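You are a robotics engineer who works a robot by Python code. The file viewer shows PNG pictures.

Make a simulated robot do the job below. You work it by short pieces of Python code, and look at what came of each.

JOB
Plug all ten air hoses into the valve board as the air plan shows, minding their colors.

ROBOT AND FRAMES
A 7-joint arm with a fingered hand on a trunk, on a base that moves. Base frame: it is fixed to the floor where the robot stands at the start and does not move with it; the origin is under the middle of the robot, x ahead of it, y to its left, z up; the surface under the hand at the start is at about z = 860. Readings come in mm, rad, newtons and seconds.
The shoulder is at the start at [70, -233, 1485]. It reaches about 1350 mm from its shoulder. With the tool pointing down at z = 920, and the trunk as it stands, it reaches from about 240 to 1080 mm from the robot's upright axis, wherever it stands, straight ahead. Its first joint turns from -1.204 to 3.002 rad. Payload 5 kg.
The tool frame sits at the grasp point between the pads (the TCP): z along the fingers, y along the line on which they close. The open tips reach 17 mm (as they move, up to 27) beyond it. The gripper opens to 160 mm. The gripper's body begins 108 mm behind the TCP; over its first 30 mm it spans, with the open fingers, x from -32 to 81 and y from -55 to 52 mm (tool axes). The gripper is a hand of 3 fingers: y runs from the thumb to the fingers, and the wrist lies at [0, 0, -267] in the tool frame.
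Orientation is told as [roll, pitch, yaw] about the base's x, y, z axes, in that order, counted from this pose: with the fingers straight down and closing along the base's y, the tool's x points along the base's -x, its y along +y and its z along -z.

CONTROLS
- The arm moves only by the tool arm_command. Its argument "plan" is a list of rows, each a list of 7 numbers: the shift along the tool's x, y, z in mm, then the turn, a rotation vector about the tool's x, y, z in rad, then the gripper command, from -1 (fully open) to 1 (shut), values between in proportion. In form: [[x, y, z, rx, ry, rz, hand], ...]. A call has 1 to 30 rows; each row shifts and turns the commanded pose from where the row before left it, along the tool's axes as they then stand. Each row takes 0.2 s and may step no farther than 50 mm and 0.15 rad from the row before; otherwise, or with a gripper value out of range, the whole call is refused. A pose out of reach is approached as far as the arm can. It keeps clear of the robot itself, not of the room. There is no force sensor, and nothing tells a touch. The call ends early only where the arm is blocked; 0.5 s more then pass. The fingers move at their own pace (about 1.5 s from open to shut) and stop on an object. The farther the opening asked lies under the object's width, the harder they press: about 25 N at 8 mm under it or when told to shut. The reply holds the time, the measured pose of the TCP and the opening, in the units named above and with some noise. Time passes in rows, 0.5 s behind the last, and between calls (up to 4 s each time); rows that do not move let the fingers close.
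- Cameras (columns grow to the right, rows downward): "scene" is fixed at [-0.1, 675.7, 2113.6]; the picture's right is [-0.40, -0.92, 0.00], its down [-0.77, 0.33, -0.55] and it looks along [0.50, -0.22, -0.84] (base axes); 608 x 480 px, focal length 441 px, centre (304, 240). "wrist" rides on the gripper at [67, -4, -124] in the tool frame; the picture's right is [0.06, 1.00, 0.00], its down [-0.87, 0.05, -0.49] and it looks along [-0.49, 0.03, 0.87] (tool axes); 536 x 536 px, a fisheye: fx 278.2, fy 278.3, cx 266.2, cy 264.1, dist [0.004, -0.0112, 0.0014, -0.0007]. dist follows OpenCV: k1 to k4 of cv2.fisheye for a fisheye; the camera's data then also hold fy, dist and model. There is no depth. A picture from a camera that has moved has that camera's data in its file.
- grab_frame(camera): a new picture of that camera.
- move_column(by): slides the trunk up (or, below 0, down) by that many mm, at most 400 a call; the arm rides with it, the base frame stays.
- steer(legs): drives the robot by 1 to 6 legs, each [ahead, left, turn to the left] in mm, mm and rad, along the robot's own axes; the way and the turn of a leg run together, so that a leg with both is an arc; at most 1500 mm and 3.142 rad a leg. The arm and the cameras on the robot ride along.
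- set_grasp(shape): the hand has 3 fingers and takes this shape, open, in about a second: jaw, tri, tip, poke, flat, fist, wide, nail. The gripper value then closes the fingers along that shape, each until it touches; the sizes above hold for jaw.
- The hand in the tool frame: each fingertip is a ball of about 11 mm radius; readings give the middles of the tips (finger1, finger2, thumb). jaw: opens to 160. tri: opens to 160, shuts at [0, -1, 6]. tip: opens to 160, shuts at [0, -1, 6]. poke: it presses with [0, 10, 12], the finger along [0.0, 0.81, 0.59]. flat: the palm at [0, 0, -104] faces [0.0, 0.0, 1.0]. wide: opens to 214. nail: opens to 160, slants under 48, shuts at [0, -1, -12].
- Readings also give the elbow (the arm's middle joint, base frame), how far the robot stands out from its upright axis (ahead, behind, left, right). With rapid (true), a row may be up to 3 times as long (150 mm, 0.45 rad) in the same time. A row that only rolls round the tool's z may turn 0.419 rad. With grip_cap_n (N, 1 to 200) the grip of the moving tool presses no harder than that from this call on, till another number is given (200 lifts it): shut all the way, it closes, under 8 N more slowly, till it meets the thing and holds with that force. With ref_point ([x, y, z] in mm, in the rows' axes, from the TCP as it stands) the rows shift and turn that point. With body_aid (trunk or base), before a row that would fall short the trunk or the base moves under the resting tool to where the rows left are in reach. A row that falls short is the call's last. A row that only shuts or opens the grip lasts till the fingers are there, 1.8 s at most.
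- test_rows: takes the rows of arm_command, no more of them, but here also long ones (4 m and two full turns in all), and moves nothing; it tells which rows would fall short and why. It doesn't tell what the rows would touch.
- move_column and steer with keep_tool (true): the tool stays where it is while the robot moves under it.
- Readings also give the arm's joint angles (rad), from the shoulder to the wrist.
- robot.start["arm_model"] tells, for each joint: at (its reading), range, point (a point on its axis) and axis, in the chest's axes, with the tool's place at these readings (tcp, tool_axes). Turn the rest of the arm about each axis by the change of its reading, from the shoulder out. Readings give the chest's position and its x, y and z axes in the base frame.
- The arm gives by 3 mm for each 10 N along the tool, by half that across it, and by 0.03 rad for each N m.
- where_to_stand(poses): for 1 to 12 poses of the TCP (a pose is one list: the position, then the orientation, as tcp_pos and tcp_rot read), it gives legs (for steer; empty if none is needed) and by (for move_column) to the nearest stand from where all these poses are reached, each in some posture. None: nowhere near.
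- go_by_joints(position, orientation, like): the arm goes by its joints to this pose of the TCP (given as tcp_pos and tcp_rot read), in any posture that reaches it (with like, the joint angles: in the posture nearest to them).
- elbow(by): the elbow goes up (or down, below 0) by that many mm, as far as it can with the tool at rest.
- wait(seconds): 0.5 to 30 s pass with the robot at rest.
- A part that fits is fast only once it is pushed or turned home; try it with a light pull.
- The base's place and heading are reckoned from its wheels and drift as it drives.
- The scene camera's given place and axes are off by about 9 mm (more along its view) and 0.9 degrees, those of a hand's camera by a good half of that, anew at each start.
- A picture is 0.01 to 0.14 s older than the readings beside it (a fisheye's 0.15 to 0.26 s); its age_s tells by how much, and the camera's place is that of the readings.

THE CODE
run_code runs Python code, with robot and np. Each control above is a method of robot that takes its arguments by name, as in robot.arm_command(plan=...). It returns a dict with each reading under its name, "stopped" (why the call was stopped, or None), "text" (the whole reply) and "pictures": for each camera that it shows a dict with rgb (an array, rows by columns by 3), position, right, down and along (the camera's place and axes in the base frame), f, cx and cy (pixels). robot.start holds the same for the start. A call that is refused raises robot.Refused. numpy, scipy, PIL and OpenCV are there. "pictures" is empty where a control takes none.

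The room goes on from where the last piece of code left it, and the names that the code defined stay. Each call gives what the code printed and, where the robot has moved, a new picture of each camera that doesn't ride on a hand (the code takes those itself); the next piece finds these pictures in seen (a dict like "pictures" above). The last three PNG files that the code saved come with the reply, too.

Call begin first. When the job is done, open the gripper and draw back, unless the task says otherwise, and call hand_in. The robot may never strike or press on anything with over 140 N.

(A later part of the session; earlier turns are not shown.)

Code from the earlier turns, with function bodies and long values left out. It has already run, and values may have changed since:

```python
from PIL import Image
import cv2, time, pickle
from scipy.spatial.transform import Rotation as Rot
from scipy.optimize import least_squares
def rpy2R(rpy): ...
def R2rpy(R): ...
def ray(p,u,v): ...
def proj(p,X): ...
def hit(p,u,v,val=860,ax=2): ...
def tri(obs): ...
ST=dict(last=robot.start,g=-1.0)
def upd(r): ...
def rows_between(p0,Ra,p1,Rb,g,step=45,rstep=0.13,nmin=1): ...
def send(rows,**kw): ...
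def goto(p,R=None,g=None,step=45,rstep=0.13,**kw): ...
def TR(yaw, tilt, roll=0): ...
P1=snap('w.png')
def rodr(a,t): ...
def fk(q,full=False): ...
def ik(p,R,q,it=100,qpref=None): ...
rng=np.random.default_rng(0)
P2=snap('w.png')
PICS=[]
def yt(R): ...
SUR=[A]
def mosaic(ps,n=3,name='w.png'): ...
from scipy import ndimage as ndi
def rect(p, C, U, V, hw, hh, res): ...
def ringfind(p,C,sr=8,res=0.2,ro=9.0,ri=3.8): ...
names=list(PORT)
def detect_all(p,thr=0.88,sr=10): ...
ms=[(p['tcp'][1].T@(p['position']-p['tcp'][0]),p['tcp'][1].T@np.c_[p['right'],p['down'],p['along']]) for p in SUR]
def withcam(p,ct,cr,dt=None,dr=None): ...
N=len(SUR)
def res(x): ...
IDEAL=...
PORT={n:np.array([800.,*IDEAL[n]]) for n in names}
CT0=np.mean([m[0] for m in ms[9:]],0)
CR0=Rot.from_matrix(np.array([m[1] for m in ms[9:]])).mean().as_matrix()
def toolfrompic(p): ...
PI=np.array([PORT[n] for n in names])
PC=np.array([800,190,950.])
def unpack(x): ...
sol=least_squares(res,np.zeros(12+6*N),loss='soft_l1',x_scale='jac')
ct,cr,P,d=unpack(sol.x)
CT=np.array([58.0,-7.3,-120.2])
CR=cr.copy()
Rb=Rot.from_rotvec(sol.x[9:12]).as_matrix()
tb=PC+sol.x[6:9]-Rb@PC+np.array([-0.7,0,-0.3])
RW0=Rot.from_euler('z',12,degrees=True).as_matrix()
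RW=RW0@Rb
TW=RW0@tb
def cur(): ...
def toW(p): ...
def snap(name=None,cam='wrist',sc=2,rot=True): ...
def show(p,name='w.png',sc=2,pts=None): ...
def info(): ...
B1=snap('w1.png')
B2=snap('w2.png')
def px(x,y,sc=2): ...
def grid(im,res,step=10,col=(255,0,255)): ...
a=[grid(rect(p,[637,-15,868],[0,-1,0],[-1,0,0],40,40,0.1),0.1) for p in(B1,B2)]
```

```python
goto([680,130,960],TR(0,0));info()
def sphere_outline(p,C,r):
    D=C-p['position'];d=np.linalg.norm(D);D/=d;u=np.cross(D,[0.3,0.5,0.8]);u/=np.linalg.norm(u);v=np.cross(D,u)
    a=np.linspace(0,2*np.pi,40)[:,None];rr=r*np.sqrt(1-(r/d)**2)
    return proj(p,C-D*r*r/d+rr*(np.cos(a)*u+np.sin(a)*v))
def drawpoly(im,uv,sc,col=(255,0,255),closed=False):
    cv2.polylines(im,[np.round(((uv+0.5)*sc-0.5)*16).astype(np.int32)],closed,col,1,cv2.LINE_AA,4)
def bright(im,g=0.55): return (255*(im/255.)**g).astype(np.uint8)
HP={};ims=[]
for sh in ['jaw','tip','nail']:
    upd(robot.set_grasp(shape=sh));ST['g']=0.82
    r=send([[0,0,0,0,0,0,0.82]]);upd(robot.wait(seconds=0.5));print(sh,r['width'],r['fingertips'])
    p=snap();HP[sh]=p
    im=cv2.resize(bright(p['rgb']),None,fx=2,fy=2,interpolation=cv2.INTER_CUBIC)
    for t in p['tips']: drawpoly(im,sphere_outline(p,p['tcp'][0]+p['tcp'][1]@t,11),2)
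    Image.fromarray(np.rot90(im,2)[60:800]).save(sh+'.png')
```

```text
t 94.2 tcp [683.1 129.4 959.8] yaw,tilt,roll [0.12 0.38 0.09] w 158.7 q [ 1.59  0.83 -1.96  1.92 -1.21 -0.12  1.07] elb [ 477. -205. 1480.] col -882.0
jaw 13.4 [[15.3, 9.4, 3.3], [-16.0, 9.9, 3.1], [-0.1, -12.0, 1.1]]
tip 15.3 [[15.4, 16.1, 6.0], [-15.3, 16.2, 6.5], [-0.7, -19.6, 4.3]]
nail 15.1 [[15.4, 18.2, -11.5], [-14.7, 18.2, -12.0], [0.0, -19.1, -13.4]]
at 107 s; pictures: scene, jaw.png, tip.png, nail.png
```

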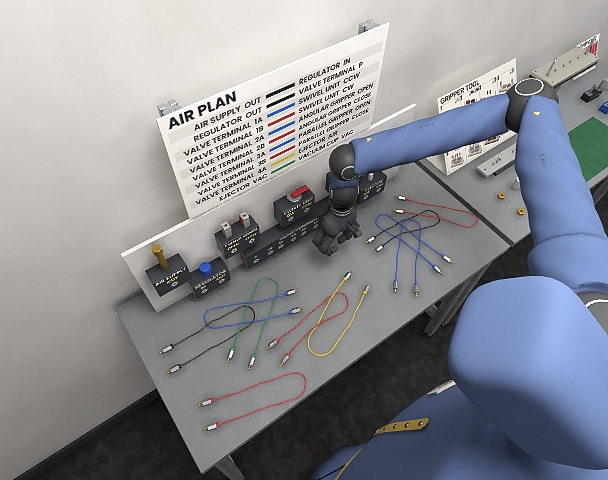

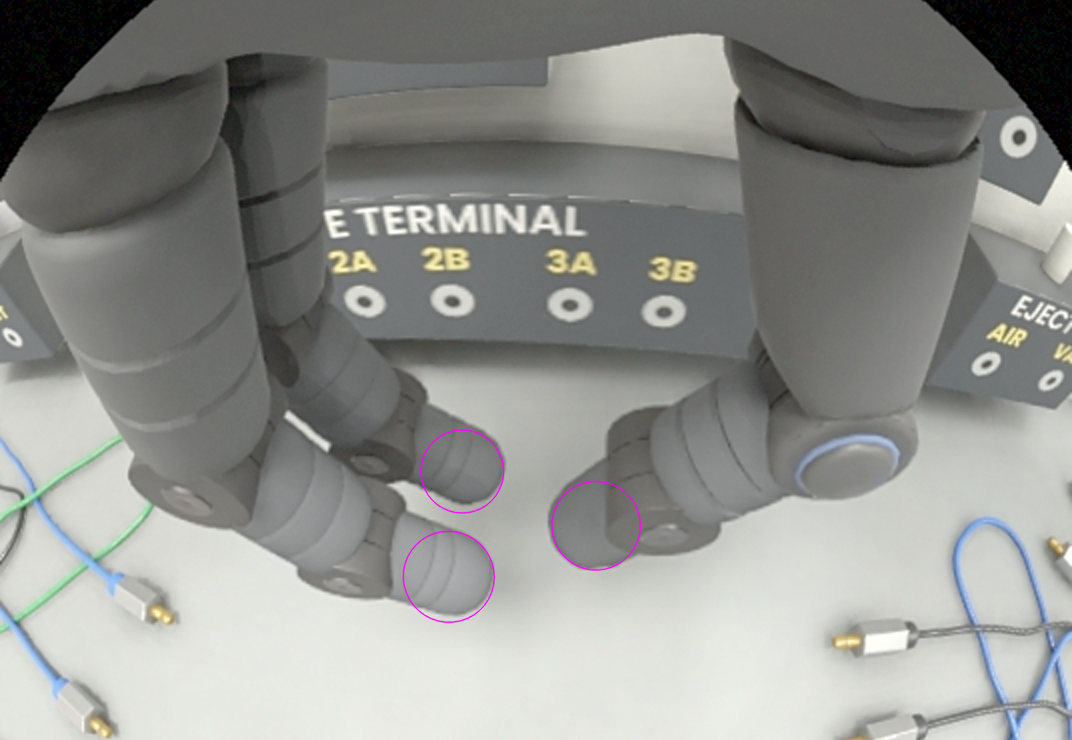

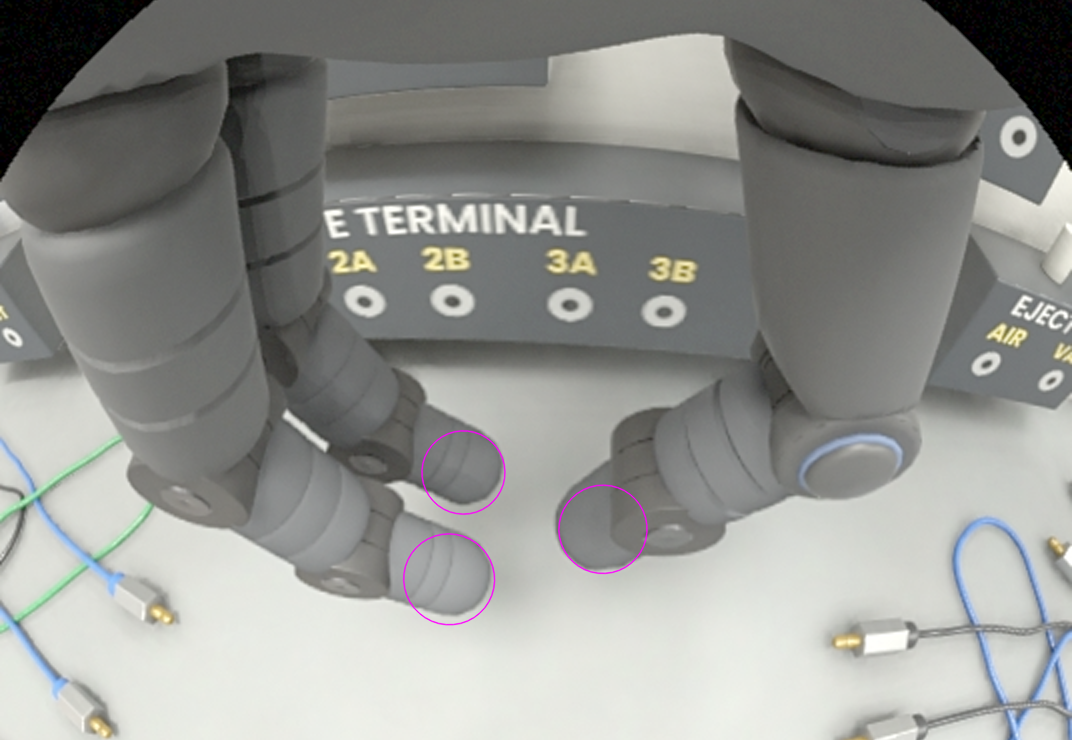

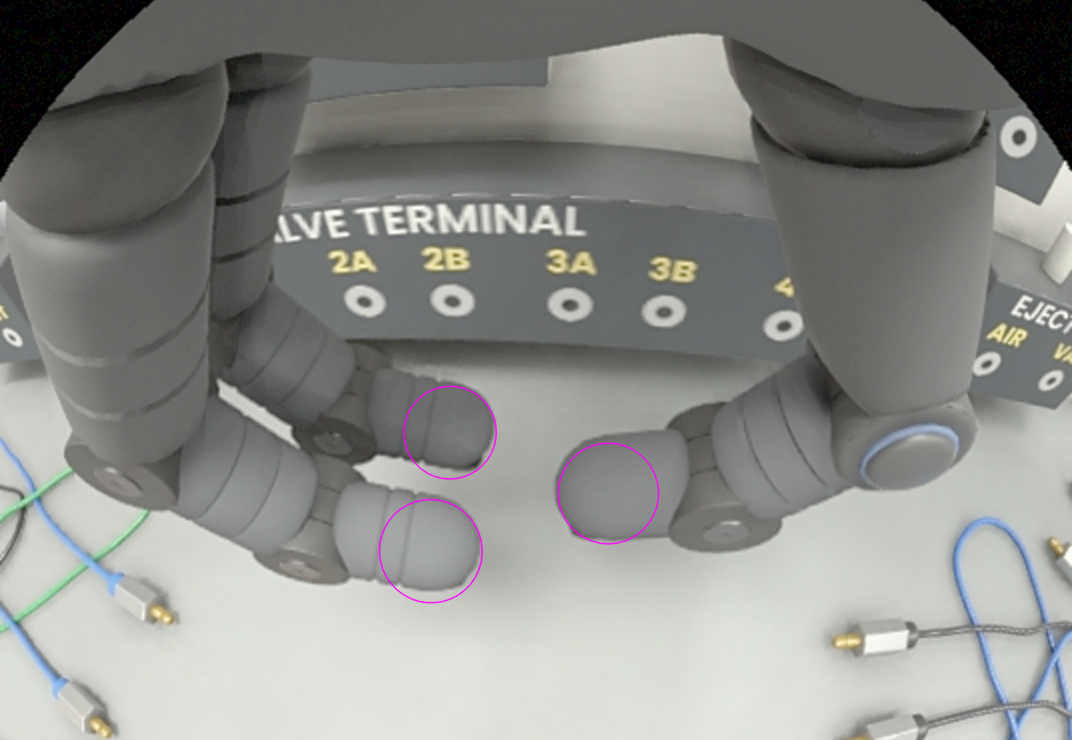

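```python
def toolray(p,u,v):
    o,d=ray(p,u,v);t,R=p['tcp'];return R.T@(o-t),R.T@d
def atx(p,x,y,xx):
    o,d=toolray(p,*px(x,y+60));return (o+d*(xx-o[0])/d[0]).round(1)
for w in (11,13):
    p=HP['tip'];print('tip w',w,'F1 dist',atx(p,343,582,15+w),'F2 dist',atx(p,370,463,-15+w),'F1 mid',atx(p,183,498,15+w+1),'T dist',atx(p,668,536,w),'T mid',atx(p,850,466,w+3))
    p=HP['nail'];print('nail w',w,'F1 dist',atx(p,298,567,15+w),'F2 dist',atx(p,333,440,-15+w),'F1 mid',atx(p,118,483,15+w+1),'T dist',atx(p,726,528,w),'T mid',atx(p,910,455,w+3))
print(HP['tip']['tips'],HP['jaw']['tips'])
```

```text
tip w 11 F1 dist [ 26.   34.1 -17. ] F2 dist [ -4.   35.3 -13.8] F1 mid [ 27.   50.6 -53.1] T dist [ 11.  -31.4 -16.5] T mid [ 14.  -54.4 -52.6]
nail w 11 F1 dist [ 26.   41.8 -23.4] F2 dist [ -4.   41.6 -23. ] F1 mid [ 27.   63.3 -56.5] T dist [ 11.  -42.5 -21.6] T mid [ 14.  -63.8 -57.2]
tip w 13 F1 dist [ 28.   31.6 -23.4] F2 dist [ -2.   33.9 -17.3] F1 mid [ 29.   46.8 -57.5] T dist [ 13.  -30.4 -20.9] T mid [ 16.  -52.2 -55.7]
nail w 13 F1 dist [ 28.   38.7 -29.5] F2 dist [ -2.   40.1 -26.1] F1 mid [ 29.   58.8 -60.6] T dist [ 13.  -41.  -25.8] T mid [ 16.  -61.2 -60.1]
[[ 15.4  16.8   6.2]
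 [-14.4  17.    6.1]
 [ -0.1 -19.9   5.6]] [[ 14.9  16.9   5.8]
 [-14.8  17.4   6.3]
 [ -0.6 -18.1   4.8]]
at 107 s; pictures: none, as the robot has not moved
```

```python
upd(robot.set_grasp(shape='jaw'));ST['g']=-1
TOP=[]
for y in (-130,200,560):
    goto([600,y,1080],TR(0,-12));info();upd(robot.wait(seconds=0.5));TOP.append(snap())
def topmap(ps,x0=370,x1=870,y0=-380,y1=820,res=0.75,z=865,grid_=True):
    xs=np.arange(x1,x0,-res);ys=np.arange(y1,y0,-res)
    X=np.stack([xs[:,None]+0*ys,ys[None]+0*xs[:,None],np.full((len(xs),len(ys)),float(z))],-1)
    best=np.full(X.shape[:2],-1e9);out=np.zeros(X.shape,np.uint8)
    for p in ps:
        uv=proj(p,X).astype(np.float32);im=cv2.remap(p['rgb'],uv[...,0],uv[...,1],cv2.INTER_CUBIC)
        D=X-p['position'];d=np.linalg.norm(D,axis=-1);sc=-d
        if p.get('model')=='fisheye':
            m=cv2.remap(MASK,uv[...,0],uv[...,1],cv2.INTER_NEAREST);sc=np.where(m>0,sc,sc-5000)
        k=sc>best;out[k]=im[k];best[k]=sc[k]
    if grid_:
        for x in range(int(np.ceil(x0/50))*50,int(x1),50):
            i=int((x1-x)/res);cv2.putText(out,str(x),(2,i+4),0,0.4,(255,0,255),1)
            for y in range(int(np.ceil(y0/50))*50,int(y1),50):
                j=int((y1-y)/res);cv2.drawMarker(out,(j,i),(255,0,255),cv2.MARKER_CROSS,5,1)
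        for y in range(int(np.ceil(y0/50))*50,int(y1),50):
            cv2.putText(out,str(y),(int((y1-y)/res)-12,12),0,0.4,(255,0,255),1)
    return out
# mask of the open hand
mx=np.max([p['rgb'].max(2) for p in SUR[:3]+TOP+[P1,P2]],0)
med=np.median([p['rgb'].max(2) for p in SUR+TOP+[P1,P2]],0)
MASK=(ndi.binary_erosion(ndi.binary_opening(ndi.binary_closing(mx>125,iterations=2),iterations=2),iterations=3)).astype(np.uint8)
Image.fromarray(topmap(TOP)).save('map.png')
fr=np.hstack([rect(SUR[i],[803,y,1000],[0,-1,0],[0,0,-1],140,150,0.6) for i,y in ((1,540),(4,200),(7,-160))])
Image.fromarray(np.hstack([MASK*255])).save('m.png')
```

```text
t 110.4 tcp [ 603.1 -129.2 1080.6] yaw,tilt,roll [ -0.2  -12.28  -0.14] w 159.6 q [ 1.91  1.17 -2.12  1.86 -1.48  0.18  0.65] elb [ 316. -321. 1550.] col -875.0
t 113.5 tcp [ 598.6  201.  1080. ] yaw,tilt,roll [  0.1  -11.88  -0.2 ] w 159.6 q [ 1.83  0.72 -2.03  2.07 -1.28  0.23  1.31] elb [ 507. -159. 1582.] col -875.0
t 117.1 tcp [ 596.2  561.6 1079.8] yaw,tilt,roll [ -0.05 -12.11   0.2 ] w 159.6 q [ 1.73  0.12 -1.87  1.78 -1.24  0.3   1.67] elb [ 626.  156. 1563.] col -875.0
at 118 s; pictures: scene, map.png, m.png
```

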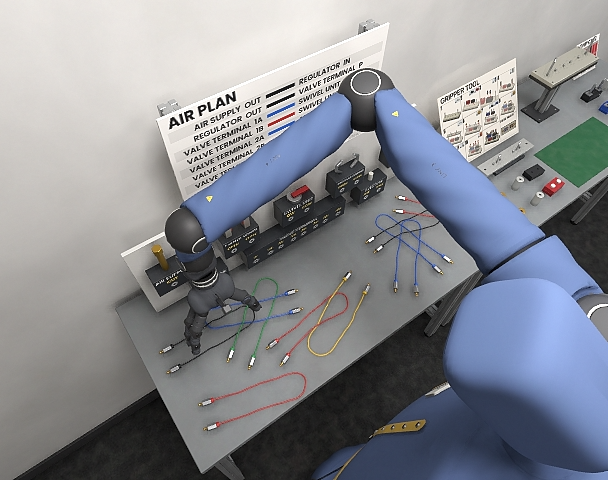

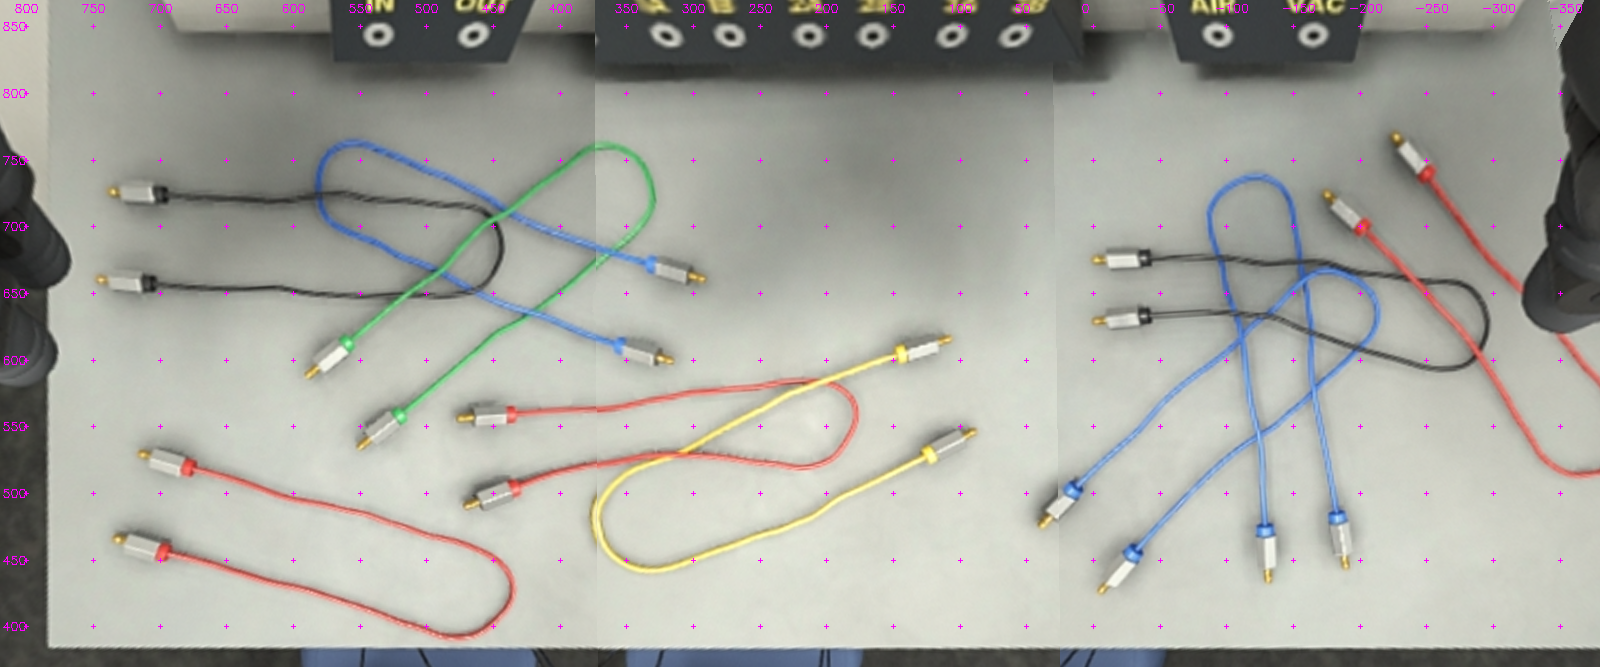

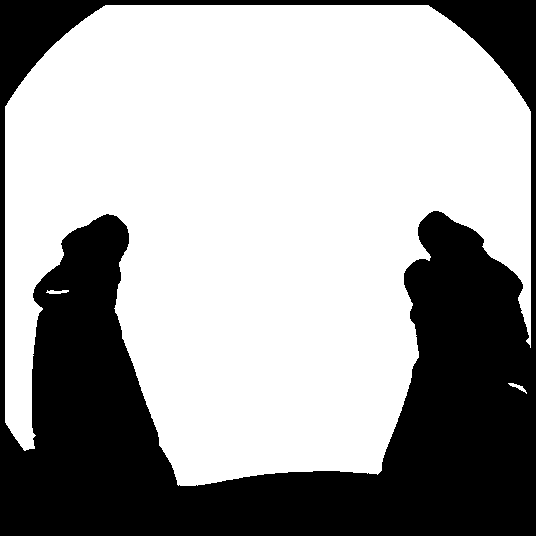

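```python
def reW(p):  # survey pictures (old frame) into the board frame
    q=dict(p);t,R=p['tcp'];q['tcp']=(Rb.T@(t-tb),Rb.T@R);return withcam(q,CT,CR)
SURB=[reW(p) for p in SUR]
a=rect(SURB[2],[690,470,865],[0,-1,0],[-1,0,0],140,90,0.35)
b=rect(SURB[7],[630,-190,865],[0,-1,0],[-1,0,0],140,90,0.35)
c=rect(SURB[0],[550,290,865],[0,-1,0],[-1,0,0],140,90,0.35)
d_=rect(TOP[0],[630,-190,865],[0,-1,0],[-1,0,0],140,90,0.35)
Image.fromarray(np.vstack([np.hstack([a,b]),np.hstack([c,d_])])).save('w1.png')
fr=np.hstack([grid(rect(SURB[i],[800,y,1000],[0,-1,0],[0,0,-1],130,150,0.5),0.5) for i,y in ((1,540),(4,200),(7,-160))])
Image.fromarray(fr).save('w2.png')
```

```text
at 118 s; pictures: w1.png, w2.png
```

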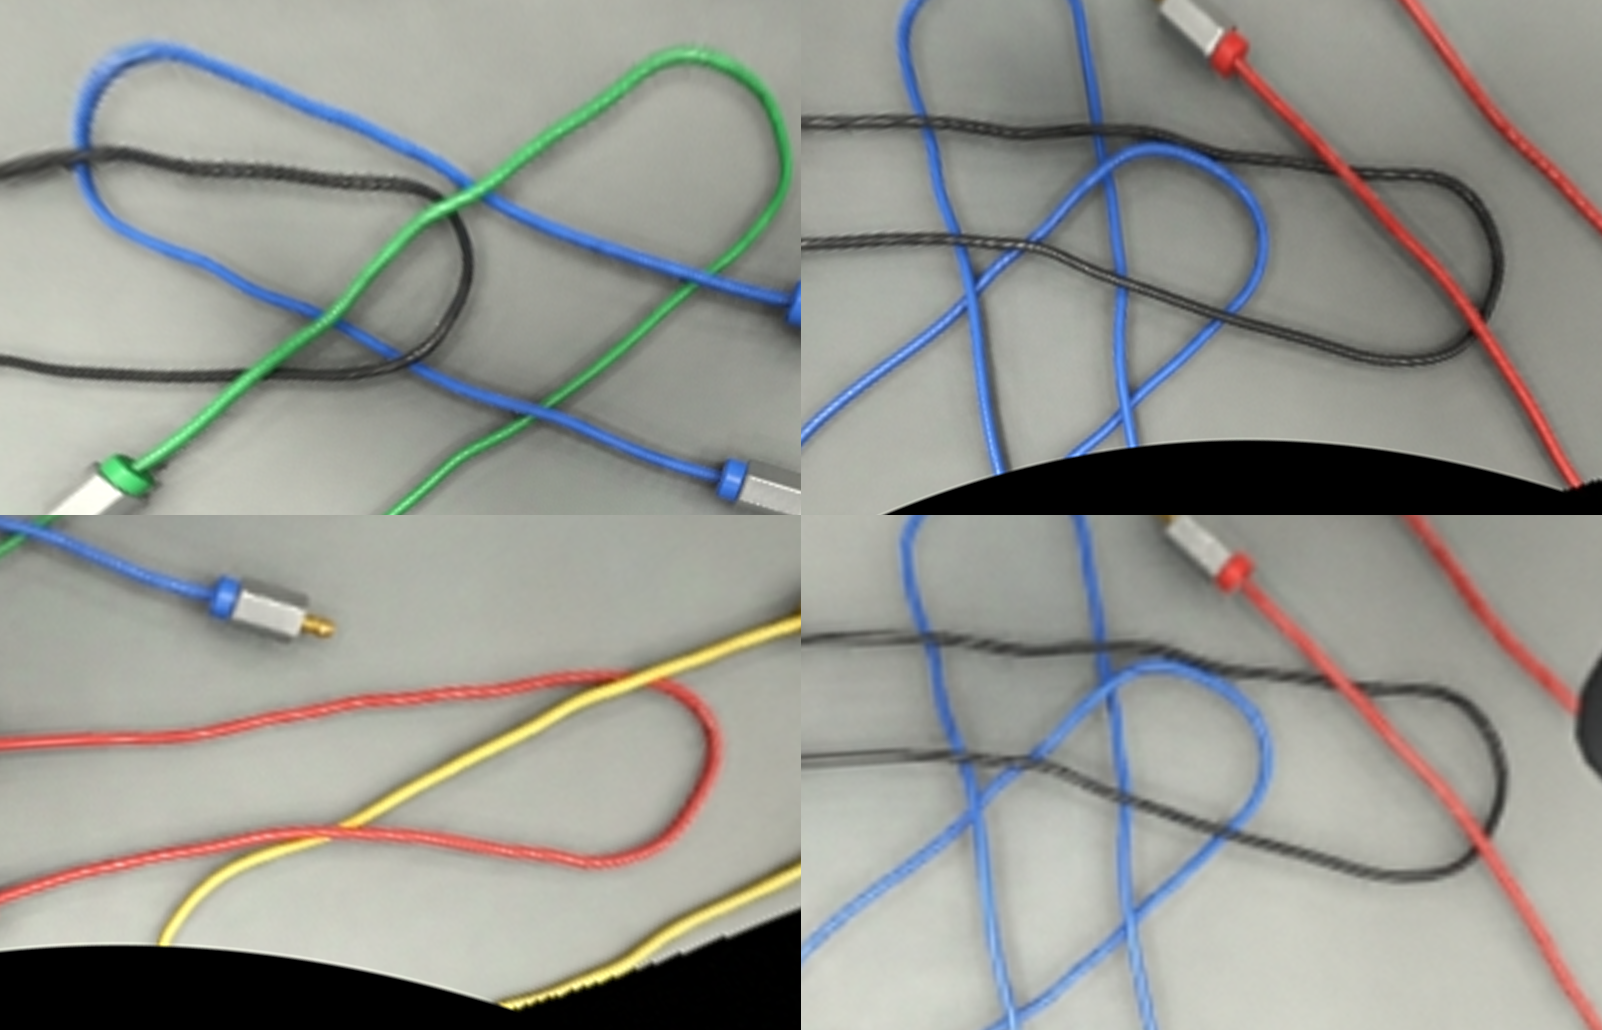

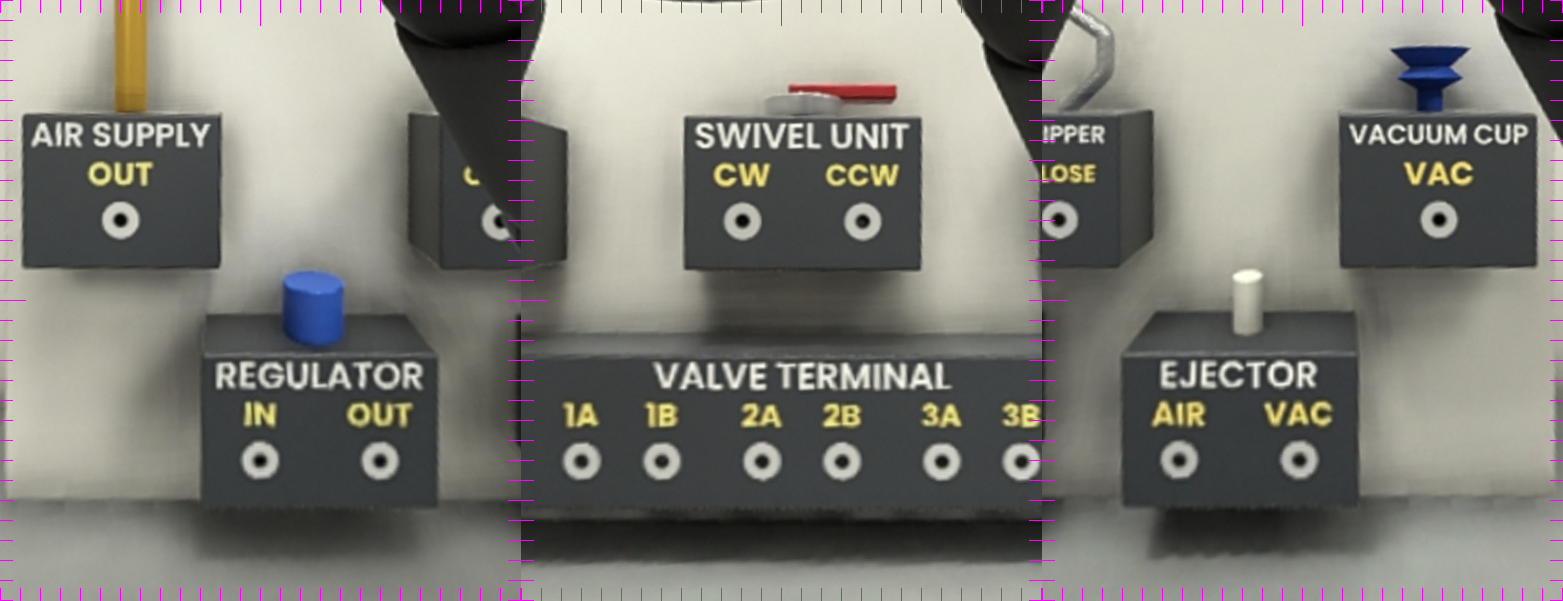

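```python
from scipy.optimize import minimize
PD=dict(tl=12.0,tr=3.0,bl=24.0,bw=7.0,cl=7.0,cr=6.5)
def plugR(yaw,pitch,roll=0):  # columns: forward, left, up ; pitch>0 = tip up
    return Rot.from_euler('ZYX',[yaw,-pitch,roll],degrees=True).as_matrix()
def seg_dist(o,P,a,b):
    # least distance between sight lines o->P (N,3) and segment ab
    t=np.linspace(0,1,7)[:,None];Q=a+t*(b-a)
    D=P-o;L=np.linalg.norm(D,axis=1);D=D/L[:,None]
    tt=np.clip((Q-o)@D.T,0,L[None]);return np.sqrt(np.maximum(((Q-o)**2).sum(1)[:,None]-2*tt*((Q-o)@D.T)+tt**2,0)).min(0)
def plug_edges(o,d=PD):
    # o: eye in plug axes (origin: front face centre). gives points, tangents, weights
    Ps=[];Ts=[];Ws=[];ex=np.array([1.,0,0])
    rho=np.hypot(o[1],o[2]);e1=np.array([0,o[1],o[2]])/rho;e2=np.cross(ex,e1)
    def add(P,T,w): Ps.append(P);Ts.append(np.broadcast_to(T,P.shape));Ws.append(np.full(len(P),w))
    def sil(r,x0,x1,n,w):
        c=r/rho
        for sg in(1,-1): add(np.linspace(x0,x1,n)[:,None]*ex+r*(c*e1+sg*np.sqrt(1-c*c)*e2),ex,w)
    sil(d['tr'],1,d['tl']-d['tr'],7,1.5)
    C=ex*(d['tl']-d['tr']);v=(o-C)/np.linalg.norm(o-C);f=np.cross(e2,v);f*=np.sign(f[0])
    a=np.linspace(-1.35,1.35,9)[:,None];add(C+d['tr']*(np.cos(a)*f+np.sin(a)*e2),-np.sin(a)*f+np.cos(a)*e2,1.5)
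    Rv=d['bw']/np.cos(np.pi/6);an=np.arange(6)*np.pi/3;V=np.c_[0*an,Rv*np.sin(an),Rv*np.cos(an)]
    vis=[(o@(V[i]+V[(i+1)%6])/(2*d['bw']))>d['bw']+0.08*rho for i in range(6)]
    for i in range(6):
        if vis[i] or vis[i-1]: add(V[i]-np.linspace(1.5,d['bl']-1.5,9)[:,None]*ex,ex,0.6)
        if vis[i]:
            t=np.linspace(.15,.85,4)[:,None];E=V[(i+1)%6]-V[i]
            add(V[i]+t*E,E/Rv,1.0);add(V[i]+t*E-d['bl']*ex,E/Rv,0.7)
    xr=-d['bl']-d['cl'];sil(d['cr'],xr+.7,-d['bl']-1,4,1.0)
    a=np.linspace(-1.4,1.4,9)[:,None]
    if o[0]<xr-10: a=np.r_[a,np.pi+np.array([-1.3,-1,-.7,.7,1,1.3])[:,None]]
    add(xr*ex+d['cr']*(np.cos(a)*e1+np.sin(a)*e2),-np.sin(a)*e1+np.cos(a)*e2,1.0)
    P=np.vstack(Ps);T=np.vstack(Ts);W=np.concatenate(Ws)
    if o[0]<0:  # tip hidden behind the body
        k=P[:,0]>0.5;Q=P+(o-P)*(P[:,:1]/(P[:,:1]-o[0]));W=np.where(k&(np.hypot(Q[:,1],Q[:,2])<Rv+.3),0,W)
    if o[0]>-d['bl']:
        k=P[:,0]<-d['bl']-0.5;Q=P+(o-P)*((P[:,:1]+d['bl'])/(P[:,:1]-o[0]));W=np.where(k&(np.hypot(Q[:,1],Q[:,2])<Rv),0,W)
    return P,T,W
def finger_caps(p):
    t,R=p['tcp'];out=[]
    for tp in p['tips']:
        sg=np.sign(tp[1]) if abs(tp[1])>1 else 1
        out.append((t+R@tp,t+R@(tp+np.array([0,sg*19,-18])),10.8))
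    return out
def plug_score(p,X,Rp,d=PD,occ=True,ret=False,img=None):
    o=Rp.T@(p['position']-X);P,T,W=plug_edges(o,d);Pw=X+P@Rp.T
    if occ:
        for a,b,r_ in finger_caps(p): W=W*np.clip((seg_dist(p['position'],Pw,a,b)-r_)/0.8,0,1)
    uv=proj(p,Pw);t=proj(p,Pw+0.5*T@Rp.T)-uv;t/=np.linalg.norm(t,axis=1)[:,None]+1e-9;n=np.c_[-t[:,1],t[:,0]]
    if ret:return uv,W
    if img is None: img=prep(p)
    a=(uv+0.6*n).astype(np.float32);b=(uv-0.6*n).astype(np.float32)
    c=np.vstack([a,b]).T[::-1]
    I=np.stack([ndi.map_coordinates(ch,c,order=3,prefilter=False,mode='nearest') for ch in img],1)
    g=np.linalg.norm(I[:len(a)]-I[len(a):],axis=1)
    return (W*np.sqrt(g+2)).sum()/(W.sum()+5)
def prep(p,sig=0.5):
    key='prep%.1f'%sig
    if key not in p:
        lab=cv2.cvtColor(p['rgb'].astype(np.float32)/255,cv2.COLOR_RGB2Lab)*np.array([1,1.8,1.8],np.float32)
        p[key]=[ndi.spline_filter(ndi.gaussian_filter(lab[...,k].astype(float),sig)) for k in range(3)]
    return p[key]
def plug_view(p,X,Rp,hw=55,sc=6,d=PD,extra=None,cen=None,gam=0.75):
    c=np.round(proj(p,X-8*Rp[:,0] if cen is None else cen)).astype(int)
    M=np.array([[sc,0,(hw-c[0]+.5)*sc-.5],[0,sc,(hw-c[1]+.5)*sc-.5]],float)
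    im=cv2.warpAffine(bright(p['rgb'],gam),M,(2*hw*sc,2*hw*sc),flags=cv2.INTER_CUBIC)
    uv,W=plug_score(p,X,Rp,d,ret=True)
    for q,w in zip(uv,W):
        if w>0.1: cv2.circle(im,tuple(np.round((M@np.r_[q,1])*16).astype(int).tolist()),20,(255,0,255),-1,cv2.LINE_AA,4)
    if extra is not None:
        for q in proj(p,np.array(extra)): cv2.drawMarker(im,tuple(np.round(M@np.r_[q,1]).astype(int).tolist()),(0,255,255),cv2.MARKER_CROSS,9,1)
    return np.ascontiguousarray(np.rot90(im,2))
def nm(f,x0,st,it=400):
    x0=np.array(x0,float);S_=np.vstack([x0,x0+np.diag(st)])
    r=minimize(f,x0,method='Nelder-Mead',options=dict(initial_simplex=S_,maxfev=it,xatol=0.02,fatol=1e-4));return r.x,r.fun
ZP=870.5
def fit_table(p,x,y,yaw,z=None,sr=4,yr=8,n=150):
    z=ZP if z is None else z
    def f(v,img): 
        Rp=plugR(v[2],0);return -plug_score(p,np.array([v[0],v[1],z])+10*Rp[:,0],Rp,img=img)
    i1=prep(p,1.5);i0=prep(p)
    c=np.array([x,y,yaw],float)+rng.uniform(-1,1,(n,3))*[sr,sr,yr];c[0]=[x,y,yaw]
    sc=np.array([f(v,i1) for v in c]);best=None
    for k in np.argsort(sc)[:4]:
        v,_=nm(lambda v:f(v,i1),c[k],[1,1,3],60);v,s_=nm(lambda v:f(v,i0),v,[.4,.4,1],100)
        if best is None or s_<best[1]:best=(v,s_)
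    v=best[0];Rp=plugR(v[2],0);return np.array([v[0],v[1],z])+10*Rp[:,0],v[2],-best[1]
t0=time.time();ims=[]
for p in (B1,B2):
    for g_ in ((630,-23,95),(674,-23,91)):
        X,yw,s_=fit_table(p,*g_);print(X,yw,s_);ims.append(plug_view(p,X,plugR(yw,0),sc=4))
print(time.time()-t0);Image.fromarray(np.hstack(ims)).save('w1.png')
```

```text
[629.32  -12.371 870.5  ] 95.98744246895944 4.253909969598759
[673.47  -12.419 870.5  ] 92.14573746072887 3.8988471976556083
[629.603 -12.344 870.5  ] 96.17174234242847 3.5408342567770603
[673.698 -12.326 870.5  ] 91.90493535441578 3.382713367666633
7.7564496994018555
at 118 s; pictures: w1.png
```

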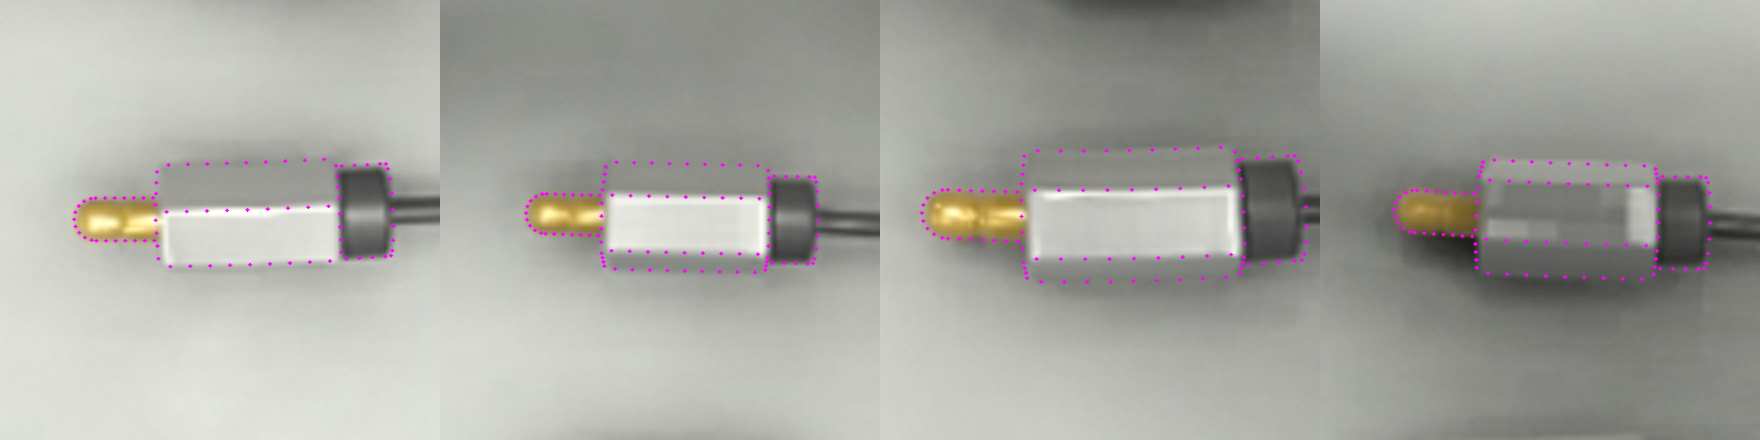

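```python
keys=list(PD)
def f(v):
    d=dict(zip(keys,v[:6]));s=0
    for p in (B1,B2):
        for k in (0,1):
            w=v[7+3*k:10+3*k];s-=plug_score(p,np.array([w[0],w[1],v[6]]),plugR(w[2],0),d,occ=False)
    return s
v=np.r_[[PD[k] for k in keys],870.5,629.45,-12.36,96.1,673.6,-12.37,92]
for _ in range(2): v,s_=nm(f,v,np.full(13,0.3),900);print(v,s_)
```

```text
[ 11.921   2.648  23.274   6.984   6.686   6.154 871.342 629.282 -12.855  96.02  673.069 -12.877  92.191] -15.957550324600923
[ 11.923   2.641  23.281   6.968   6.681   6.157 871.324 629.288 -12.853  96.022 673.09  -12.882  92.125] -15.95854482327418
at 118 s; pictures: none, as the robot has not moved
```

```python
PD.update(tl=12.0,tr=2.7,bl=23.4,bw=7.0,cl=6.7,cr=6.2);ZP=871.0
def gw(w): return float(1-2*w/160)
BLOCKS=[(560,660,1016,1092),(330,450,1016,1092),(130,250,1016,1092),(-70,50,1016,1092),(-280,-180,1016,1092),(450,570,896,973),(-5,385,896,973),(-190,-70,896,973)]
BOX=[(np.array([800,a,c]),np.array([850,b,d])) for a,b,c,d in BLOCKS]+[(np.array([848,-310,860]),np.array([900,690,1700])),(np.array([808,-280,1092]),np.array([850,660,1160]))]
def hand_pts(w):
    h=w/2+11;k=(w-14)/146
    out=[]
    for x,sg in((15,1),(-15,1),(0,-1)):
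        ch=[(h,6,11),(h+19-10*k,-12-5*k,12),(55+22*k,-48,14.5 if x==0 else 13),(42,-110,15)]
        for a,b in zip(ch[:-1],ch[1:]):
            for t in np.linspace(0,1,5):
                c=np.array(a)*(1-t)+np.array(b)*t;out.append([x,sg*c[0],c[1],c[2]])
    for y in(-25,0,25):
        for z in(-130,-160):out.append([-4,y,z,30])
    out+= [[65,-4,-128,22],[45,-4,-150,25],[0,0,-210,45],[0,0,-267,55],[0,0,-320,60]]
    return np.array(out,float)
def clearance(p,R,w):
    H=hand_pts(w);Pw=p+H[:,:3]@R.T;best=(1e9,None)
    for lo,hi in BOX:
        dd=np.linalg.norm(np.maximum(np.maximum(lo-Pw,Pw-hi),0),axis=1)-H[:,3];i=dd.argmin()
        if dd[i]<best[0]:best=(round(float(dd[i]),1),H[i,:3].round())
    return best
GR=dict(phi=11,tilt=5,s=23.5,n=-0.4,h=10.5)  # TCP: s behind the body's front, n left of the axis, h above the axis
def grasp_pose(X,yaw,gr=GR):
    Rp=plugR(yaw,0)
    R=Rot.from_euler('z',yaw,degrees=True).as_matrix()@Rot.from_euler('y',-gr['tilt'],degrees=True).as_matrix()@TR(gr['phi'],0)
    return X+Rp@np.array([-gr['s'],gr['n'],gr['h']]),R
def settle(t=0.5): upd(robot.wait(seconds=t))
upd(robot.set_grasp(shape='tip'))
X=np.array([726,728,ZP]);pg,Rg=grasp_pose(X,89);print(pg,clearance(pg,Rg,40))
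goto([660,690,1000],Rg,g=gw(40));info()
goto(pg+[0,0,35],Rg);settle();info()
p=snap('w1.png');X,yw,s_=fit_table(p,726,718,89);print(X,yw,s_)
Image.fromarray(plug_view(p,X,plugR(yw,0))).save('w2.png')
```

```text
[725.99  704.497 881.5  ] (30.1, array([   0.,    0., -267.]))
t 122.4 tcp [ 662.5  690.8 1000.2] yaw,tilt,roll [100.29   4.95  -1.18] w 38.2 q [ 1.81 -0.15 -2.14  1.58 -0.87  0.2   0.02] elb [ 605.  301. 1593.] col -875.0
t 124.0 tcp [723.2 705.2 917. ] yaw,tilt,roll [99.8   4.89 -0.89] w 38.2 q [ 1.62 -0.18 -2.14  1.32 -0.92  0.18 -0.18] elb [ 613.  320. 1495.] col -875.0
[727.918 723.968 871.   ] 87.13770918420028 4.105581308504262
at 124 s; pictures: scene, w1.png, w2.png
```

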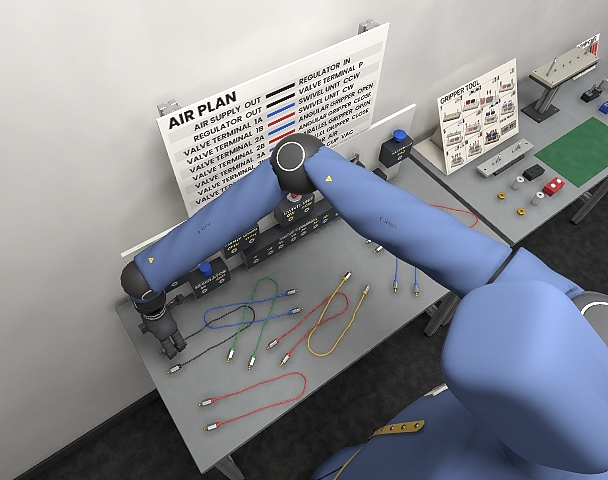

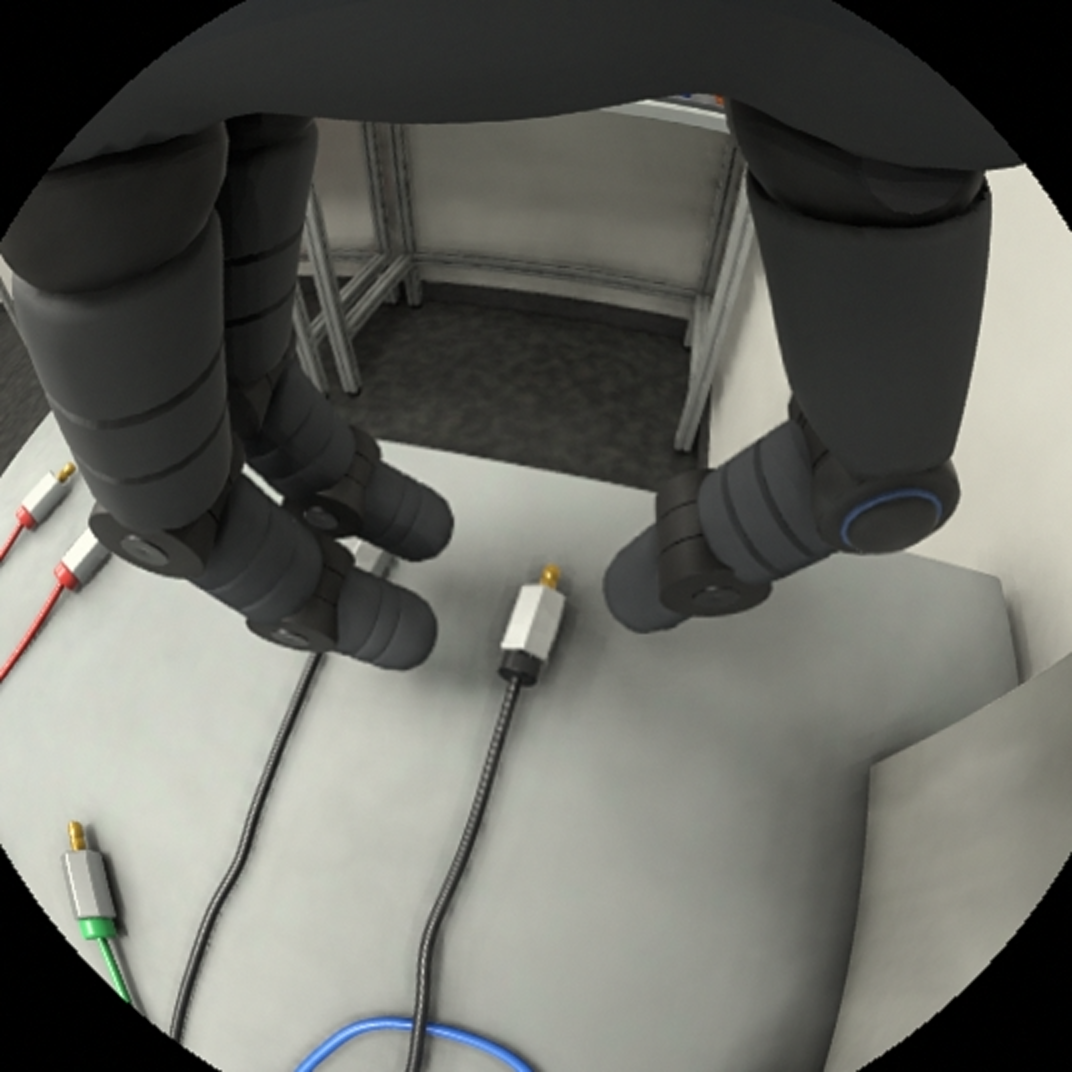

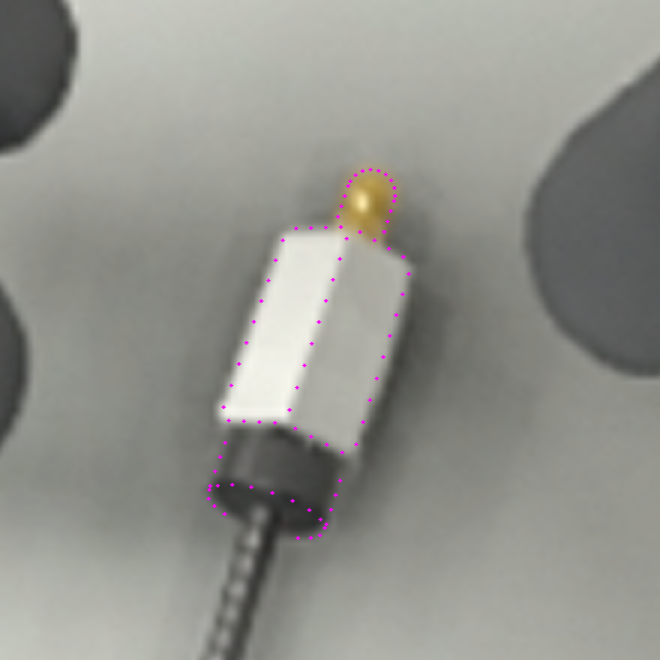

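```python
def gorel(frm,p1,R1=None,g=None,step=45,rstep=0.13,**kw):
    p0,Ra=frm
    if g is not None: ST['g']=g
    return send(rows_between(p0,Ra,np.array(p1,float),Ra if R1 is None else R1,ST['g'],step,rstep),**kw)
def nudge(d,step=45,g=None,**kw):
    p0,Ra=cur();return gorel((p0,Ra),p0+np.array(d,float),None,g,step,**kw)
pg,Rg=grasp_pose(X,yw)
gorel(p['tcp'],pg+[0,0,6],Rg,step=10);settle();info()
p=snap();X,yw,s_=fit_table(p,*(X-10*plugR(yw,0)[:,0])[:2],yw,sr=1.5,yr=3,n=40);print(X,yw,s_,p['tcp'][0])
pg,Rg=grasp_pose(X,yw)
gorel(p['tcp'],pg+[0,0,3],Rg,step=10);settle()
for k in range(5):
    p=snap();X1,yw1,s_=fit_table(p,*(X-10*plugR(yw,0)[:,0])[:2],yw,sr=1,yr=2,n=10);print(cur()[0],p['tcp'][0],X1,proj(p,X1),ST['last']['fingertips'])
    if k<4: nudge([0,0,-1.5]);settle()
show(p,'w1.png')
```

```text
t 125.4 tcp [726.5 700.5 889.6] yaw,tilt,roll [98.2   4.89 -0.78] w 38.2 q [ 1.58 -0.19 -2.16  1.28 -0.91  0.17 -0.18] elb [ 613.  319. 1470.] col -875.0
[725.498 723.573 871.   ] 87.28546760508003 3.8245880240955015 [726.752 699.03  888.971]
[723.638 702.327 883.861] [724.753 700.63  884.774] [725.619 723.572 871.   ] [263.887 269.075] [[15.1, 29.5, 5.8], [-15.2, 30.0, 6.6], [0.4, -31.9, 4.9]]
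[723.193 703.134 883.76 ] [723.412 701.797 883.326] [724.942 723.773 871.   ] [262.954 268.932] [[15.1, 29.5, 5.8], [-15.2, 30.0, 6.6], [0.4, -31.9, 4.9]]
[723.329 702.798 881.661] [724.018 701.037 882.627] [725.613 723.603 871.   ] [262.589 270.483] [[15.1, 29.5, 5.8], [-15.2, 30.0, 6.6], [0.4, -31.9, 4.9]]
[723.33  702.798 880.461] [725.111 701.053 880.558] [726.588 722.7   871.   ] [262.94  271.351] [[15.1, 29.5, 5.8], [-15.2, 30.0, 6.6], [0.4, -31.9, 4.9]]
[723.093 702.643 881.361] [724.331 702.52  879.382] [725.896 723.965 871.   ] [262.735 272.431] [[15.1, 29.5, 5.8], [-15.2, 30.0, 6.6], [0.4, -31.9, 4.9]]
at 131 s; pictures: scene, w1.png
```

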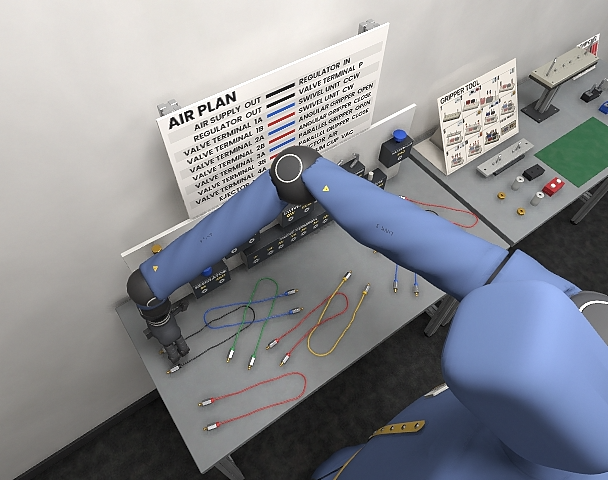

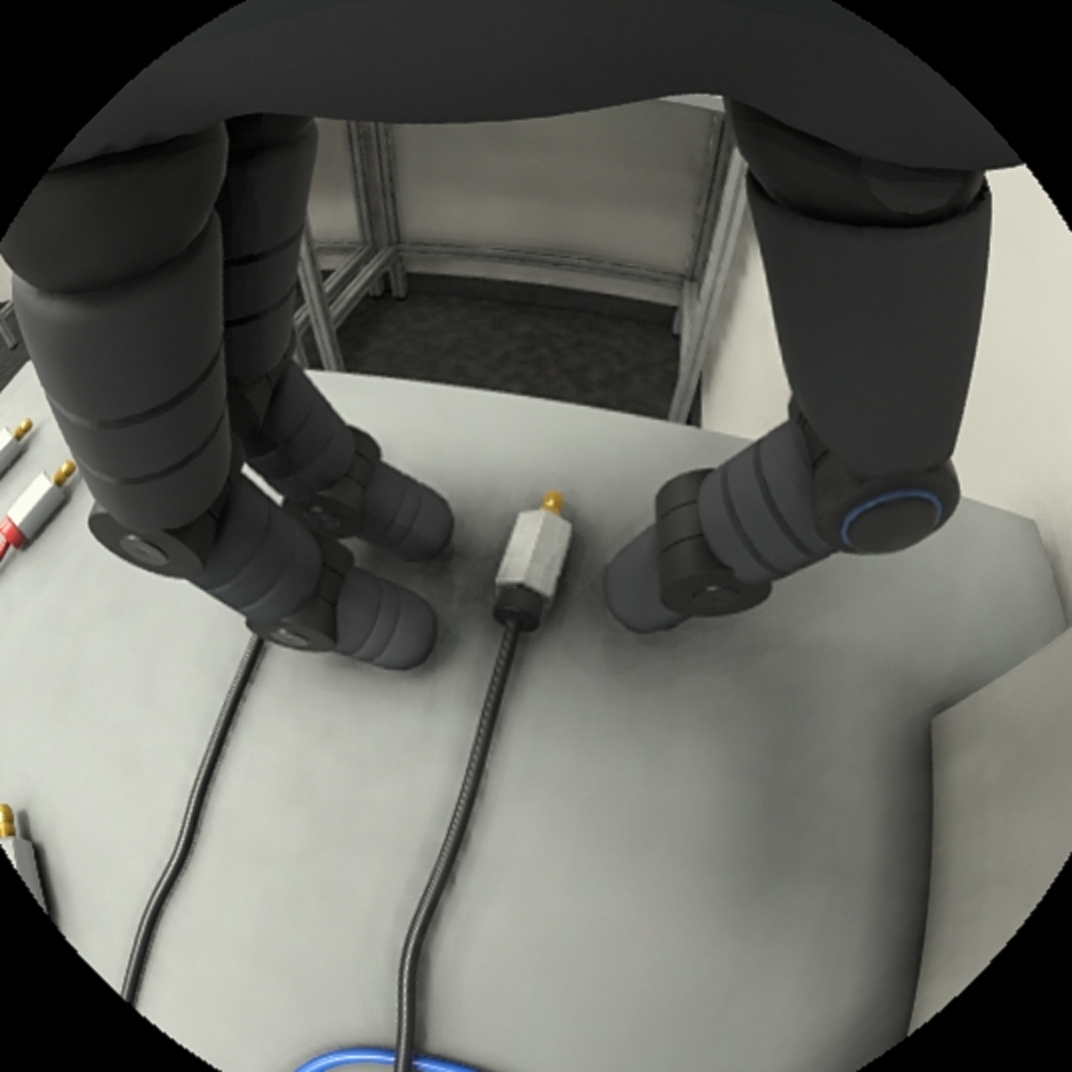

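```python
def fit_free(p,X,yw,pitch=0):
    img=prep(p);v,s_=nm(lambda v:-plug_score(p,v[:3],plugR(v[3],pitch),img=img),np.r_[X,yw],[.4,.4,1,1],200)
    v,s_=nm(lambda v:-plug_score(p,v[:3],plugR(v[3],pitch),img=img),v,[.4,.4,-1,1],200)
    return v[:3],v[3],-s_
for k in range(4):
    if k: nudge([0,0,-1.5]);settle()
    p=snap();X1,yw1,s_=fit_table(p,*(X-10*plugR(yw,0)[:,0])[:2],yw,sr=1,yr=2,n=10);X2,_,_=fit_free(p,X1,yw1)
    print(cur()[0],p['tcp'][0],X2-p['tcp'][0],proj(p,X1),ST['last']['fingertips'])
```

```text
[723.093 702.643 881.361] [724.331 702.52  879.382] [ 1.402 22.52  -9.966] [262.73  272.436] [[15.1, 29.5, 5.8], [-15.2, 30.0, 6.6], [0.4, -31.9, 4.9]]
[723.8   702.598 879.261] [723.837 702.342 878.972] [ 1.893 22.788 -9.617] [261.754 273.036] [[15.1, 29.5, 5.8], [-15.2, 30.0, 6.6], [0.4, -31.9, 4.9]]
[723.787 703.519 878.661] [726.389 701.45  879.656] [ 1.182 22.892 -9.845] [262.923 273.318] [[15.1, 29.5, 5.8], [-15.2, 30.0, 6.6], [0.4, -31.9, 4.9]]
[723.277 703.523 878.66 ] [724.129 701.617 879.498] [ 1.795 22.585 -9.447] [261.904 273.14 ] [[15.1, 29.5, 5.8], [-15.2, 30.0, 6.6], [0.4, -31.9, 4.9]]
at 134 s; pictures: scene
```

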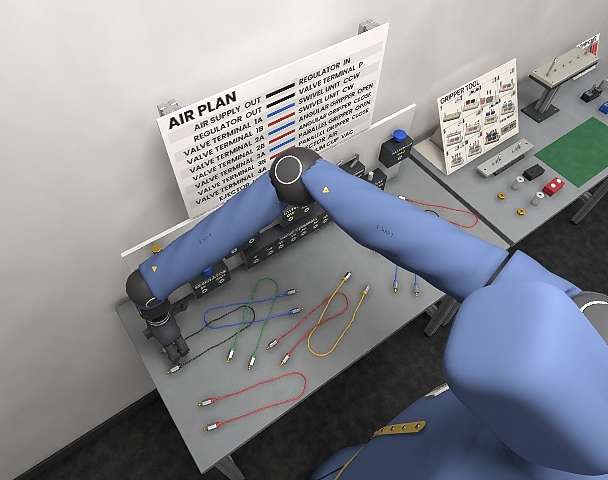

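```python
ZP=870.0;GR['h']=9.8
nudge([0,0,3.5]);settle()
def grip(w,**kw):
    ST['g']=gw(w);r=send([[0,0,0,0,0,0,ST['g']]],**kw);settle();print('grip',w,ST['last']['width'],ST['last']['fingertips'])
ims=[]
def crop(p,hw=70,sc=4,c=(266,264),gam=0.75):
    M=np.array([[sc,0,(hw-c[0]+.5)*sc-.5],[0,sc,(hw-c[1]+.5)*sc-.5]],float)
    return np.ascontiguousarray(np.rot90(cv2.warpAffine(bright(p['rgb'],gam),M,(2*hw*sc,2*hw*sc),flags=cv2.INTER_CUBIC),2))
grip(18);ims.append(crop(snap()))
grip(6);ims.append(crop(snap()))
nudge([0,0,30],step=8);settle();info();p=snap();ims.append(crop(p));print(ST['last']['fingertips'])
Image.fromarray(np.hstack(ims)).save('w1.png')
```

```text
grip 18 16.7 [[15.5, 17.9, 5.4], [-14.9, 18.5, 5.7], [0.4, -21.1, 4.6]]
grip 6 4.0 [[15.4, 12.5, 5.8], [-14.4, 13.1, 5.7], [0.1, -13.8, 4.7]]
t 139.7 tcp [723.  702.1 908.4] yaw,tilt,roll [98.32  5.07 -1.35] w 5.6 q [ 1.6  -0.18 -2.14  1.32 -0.93  0.15 -0.16] elb [ 614.  315. 1485.] col -875.0
[[15.1, 12.7, 6.3], [-15.7, 13.2, 6.2], [-0.4, -15.3, 4.7]]
at 140 s; pictures: scene, w1.png
```

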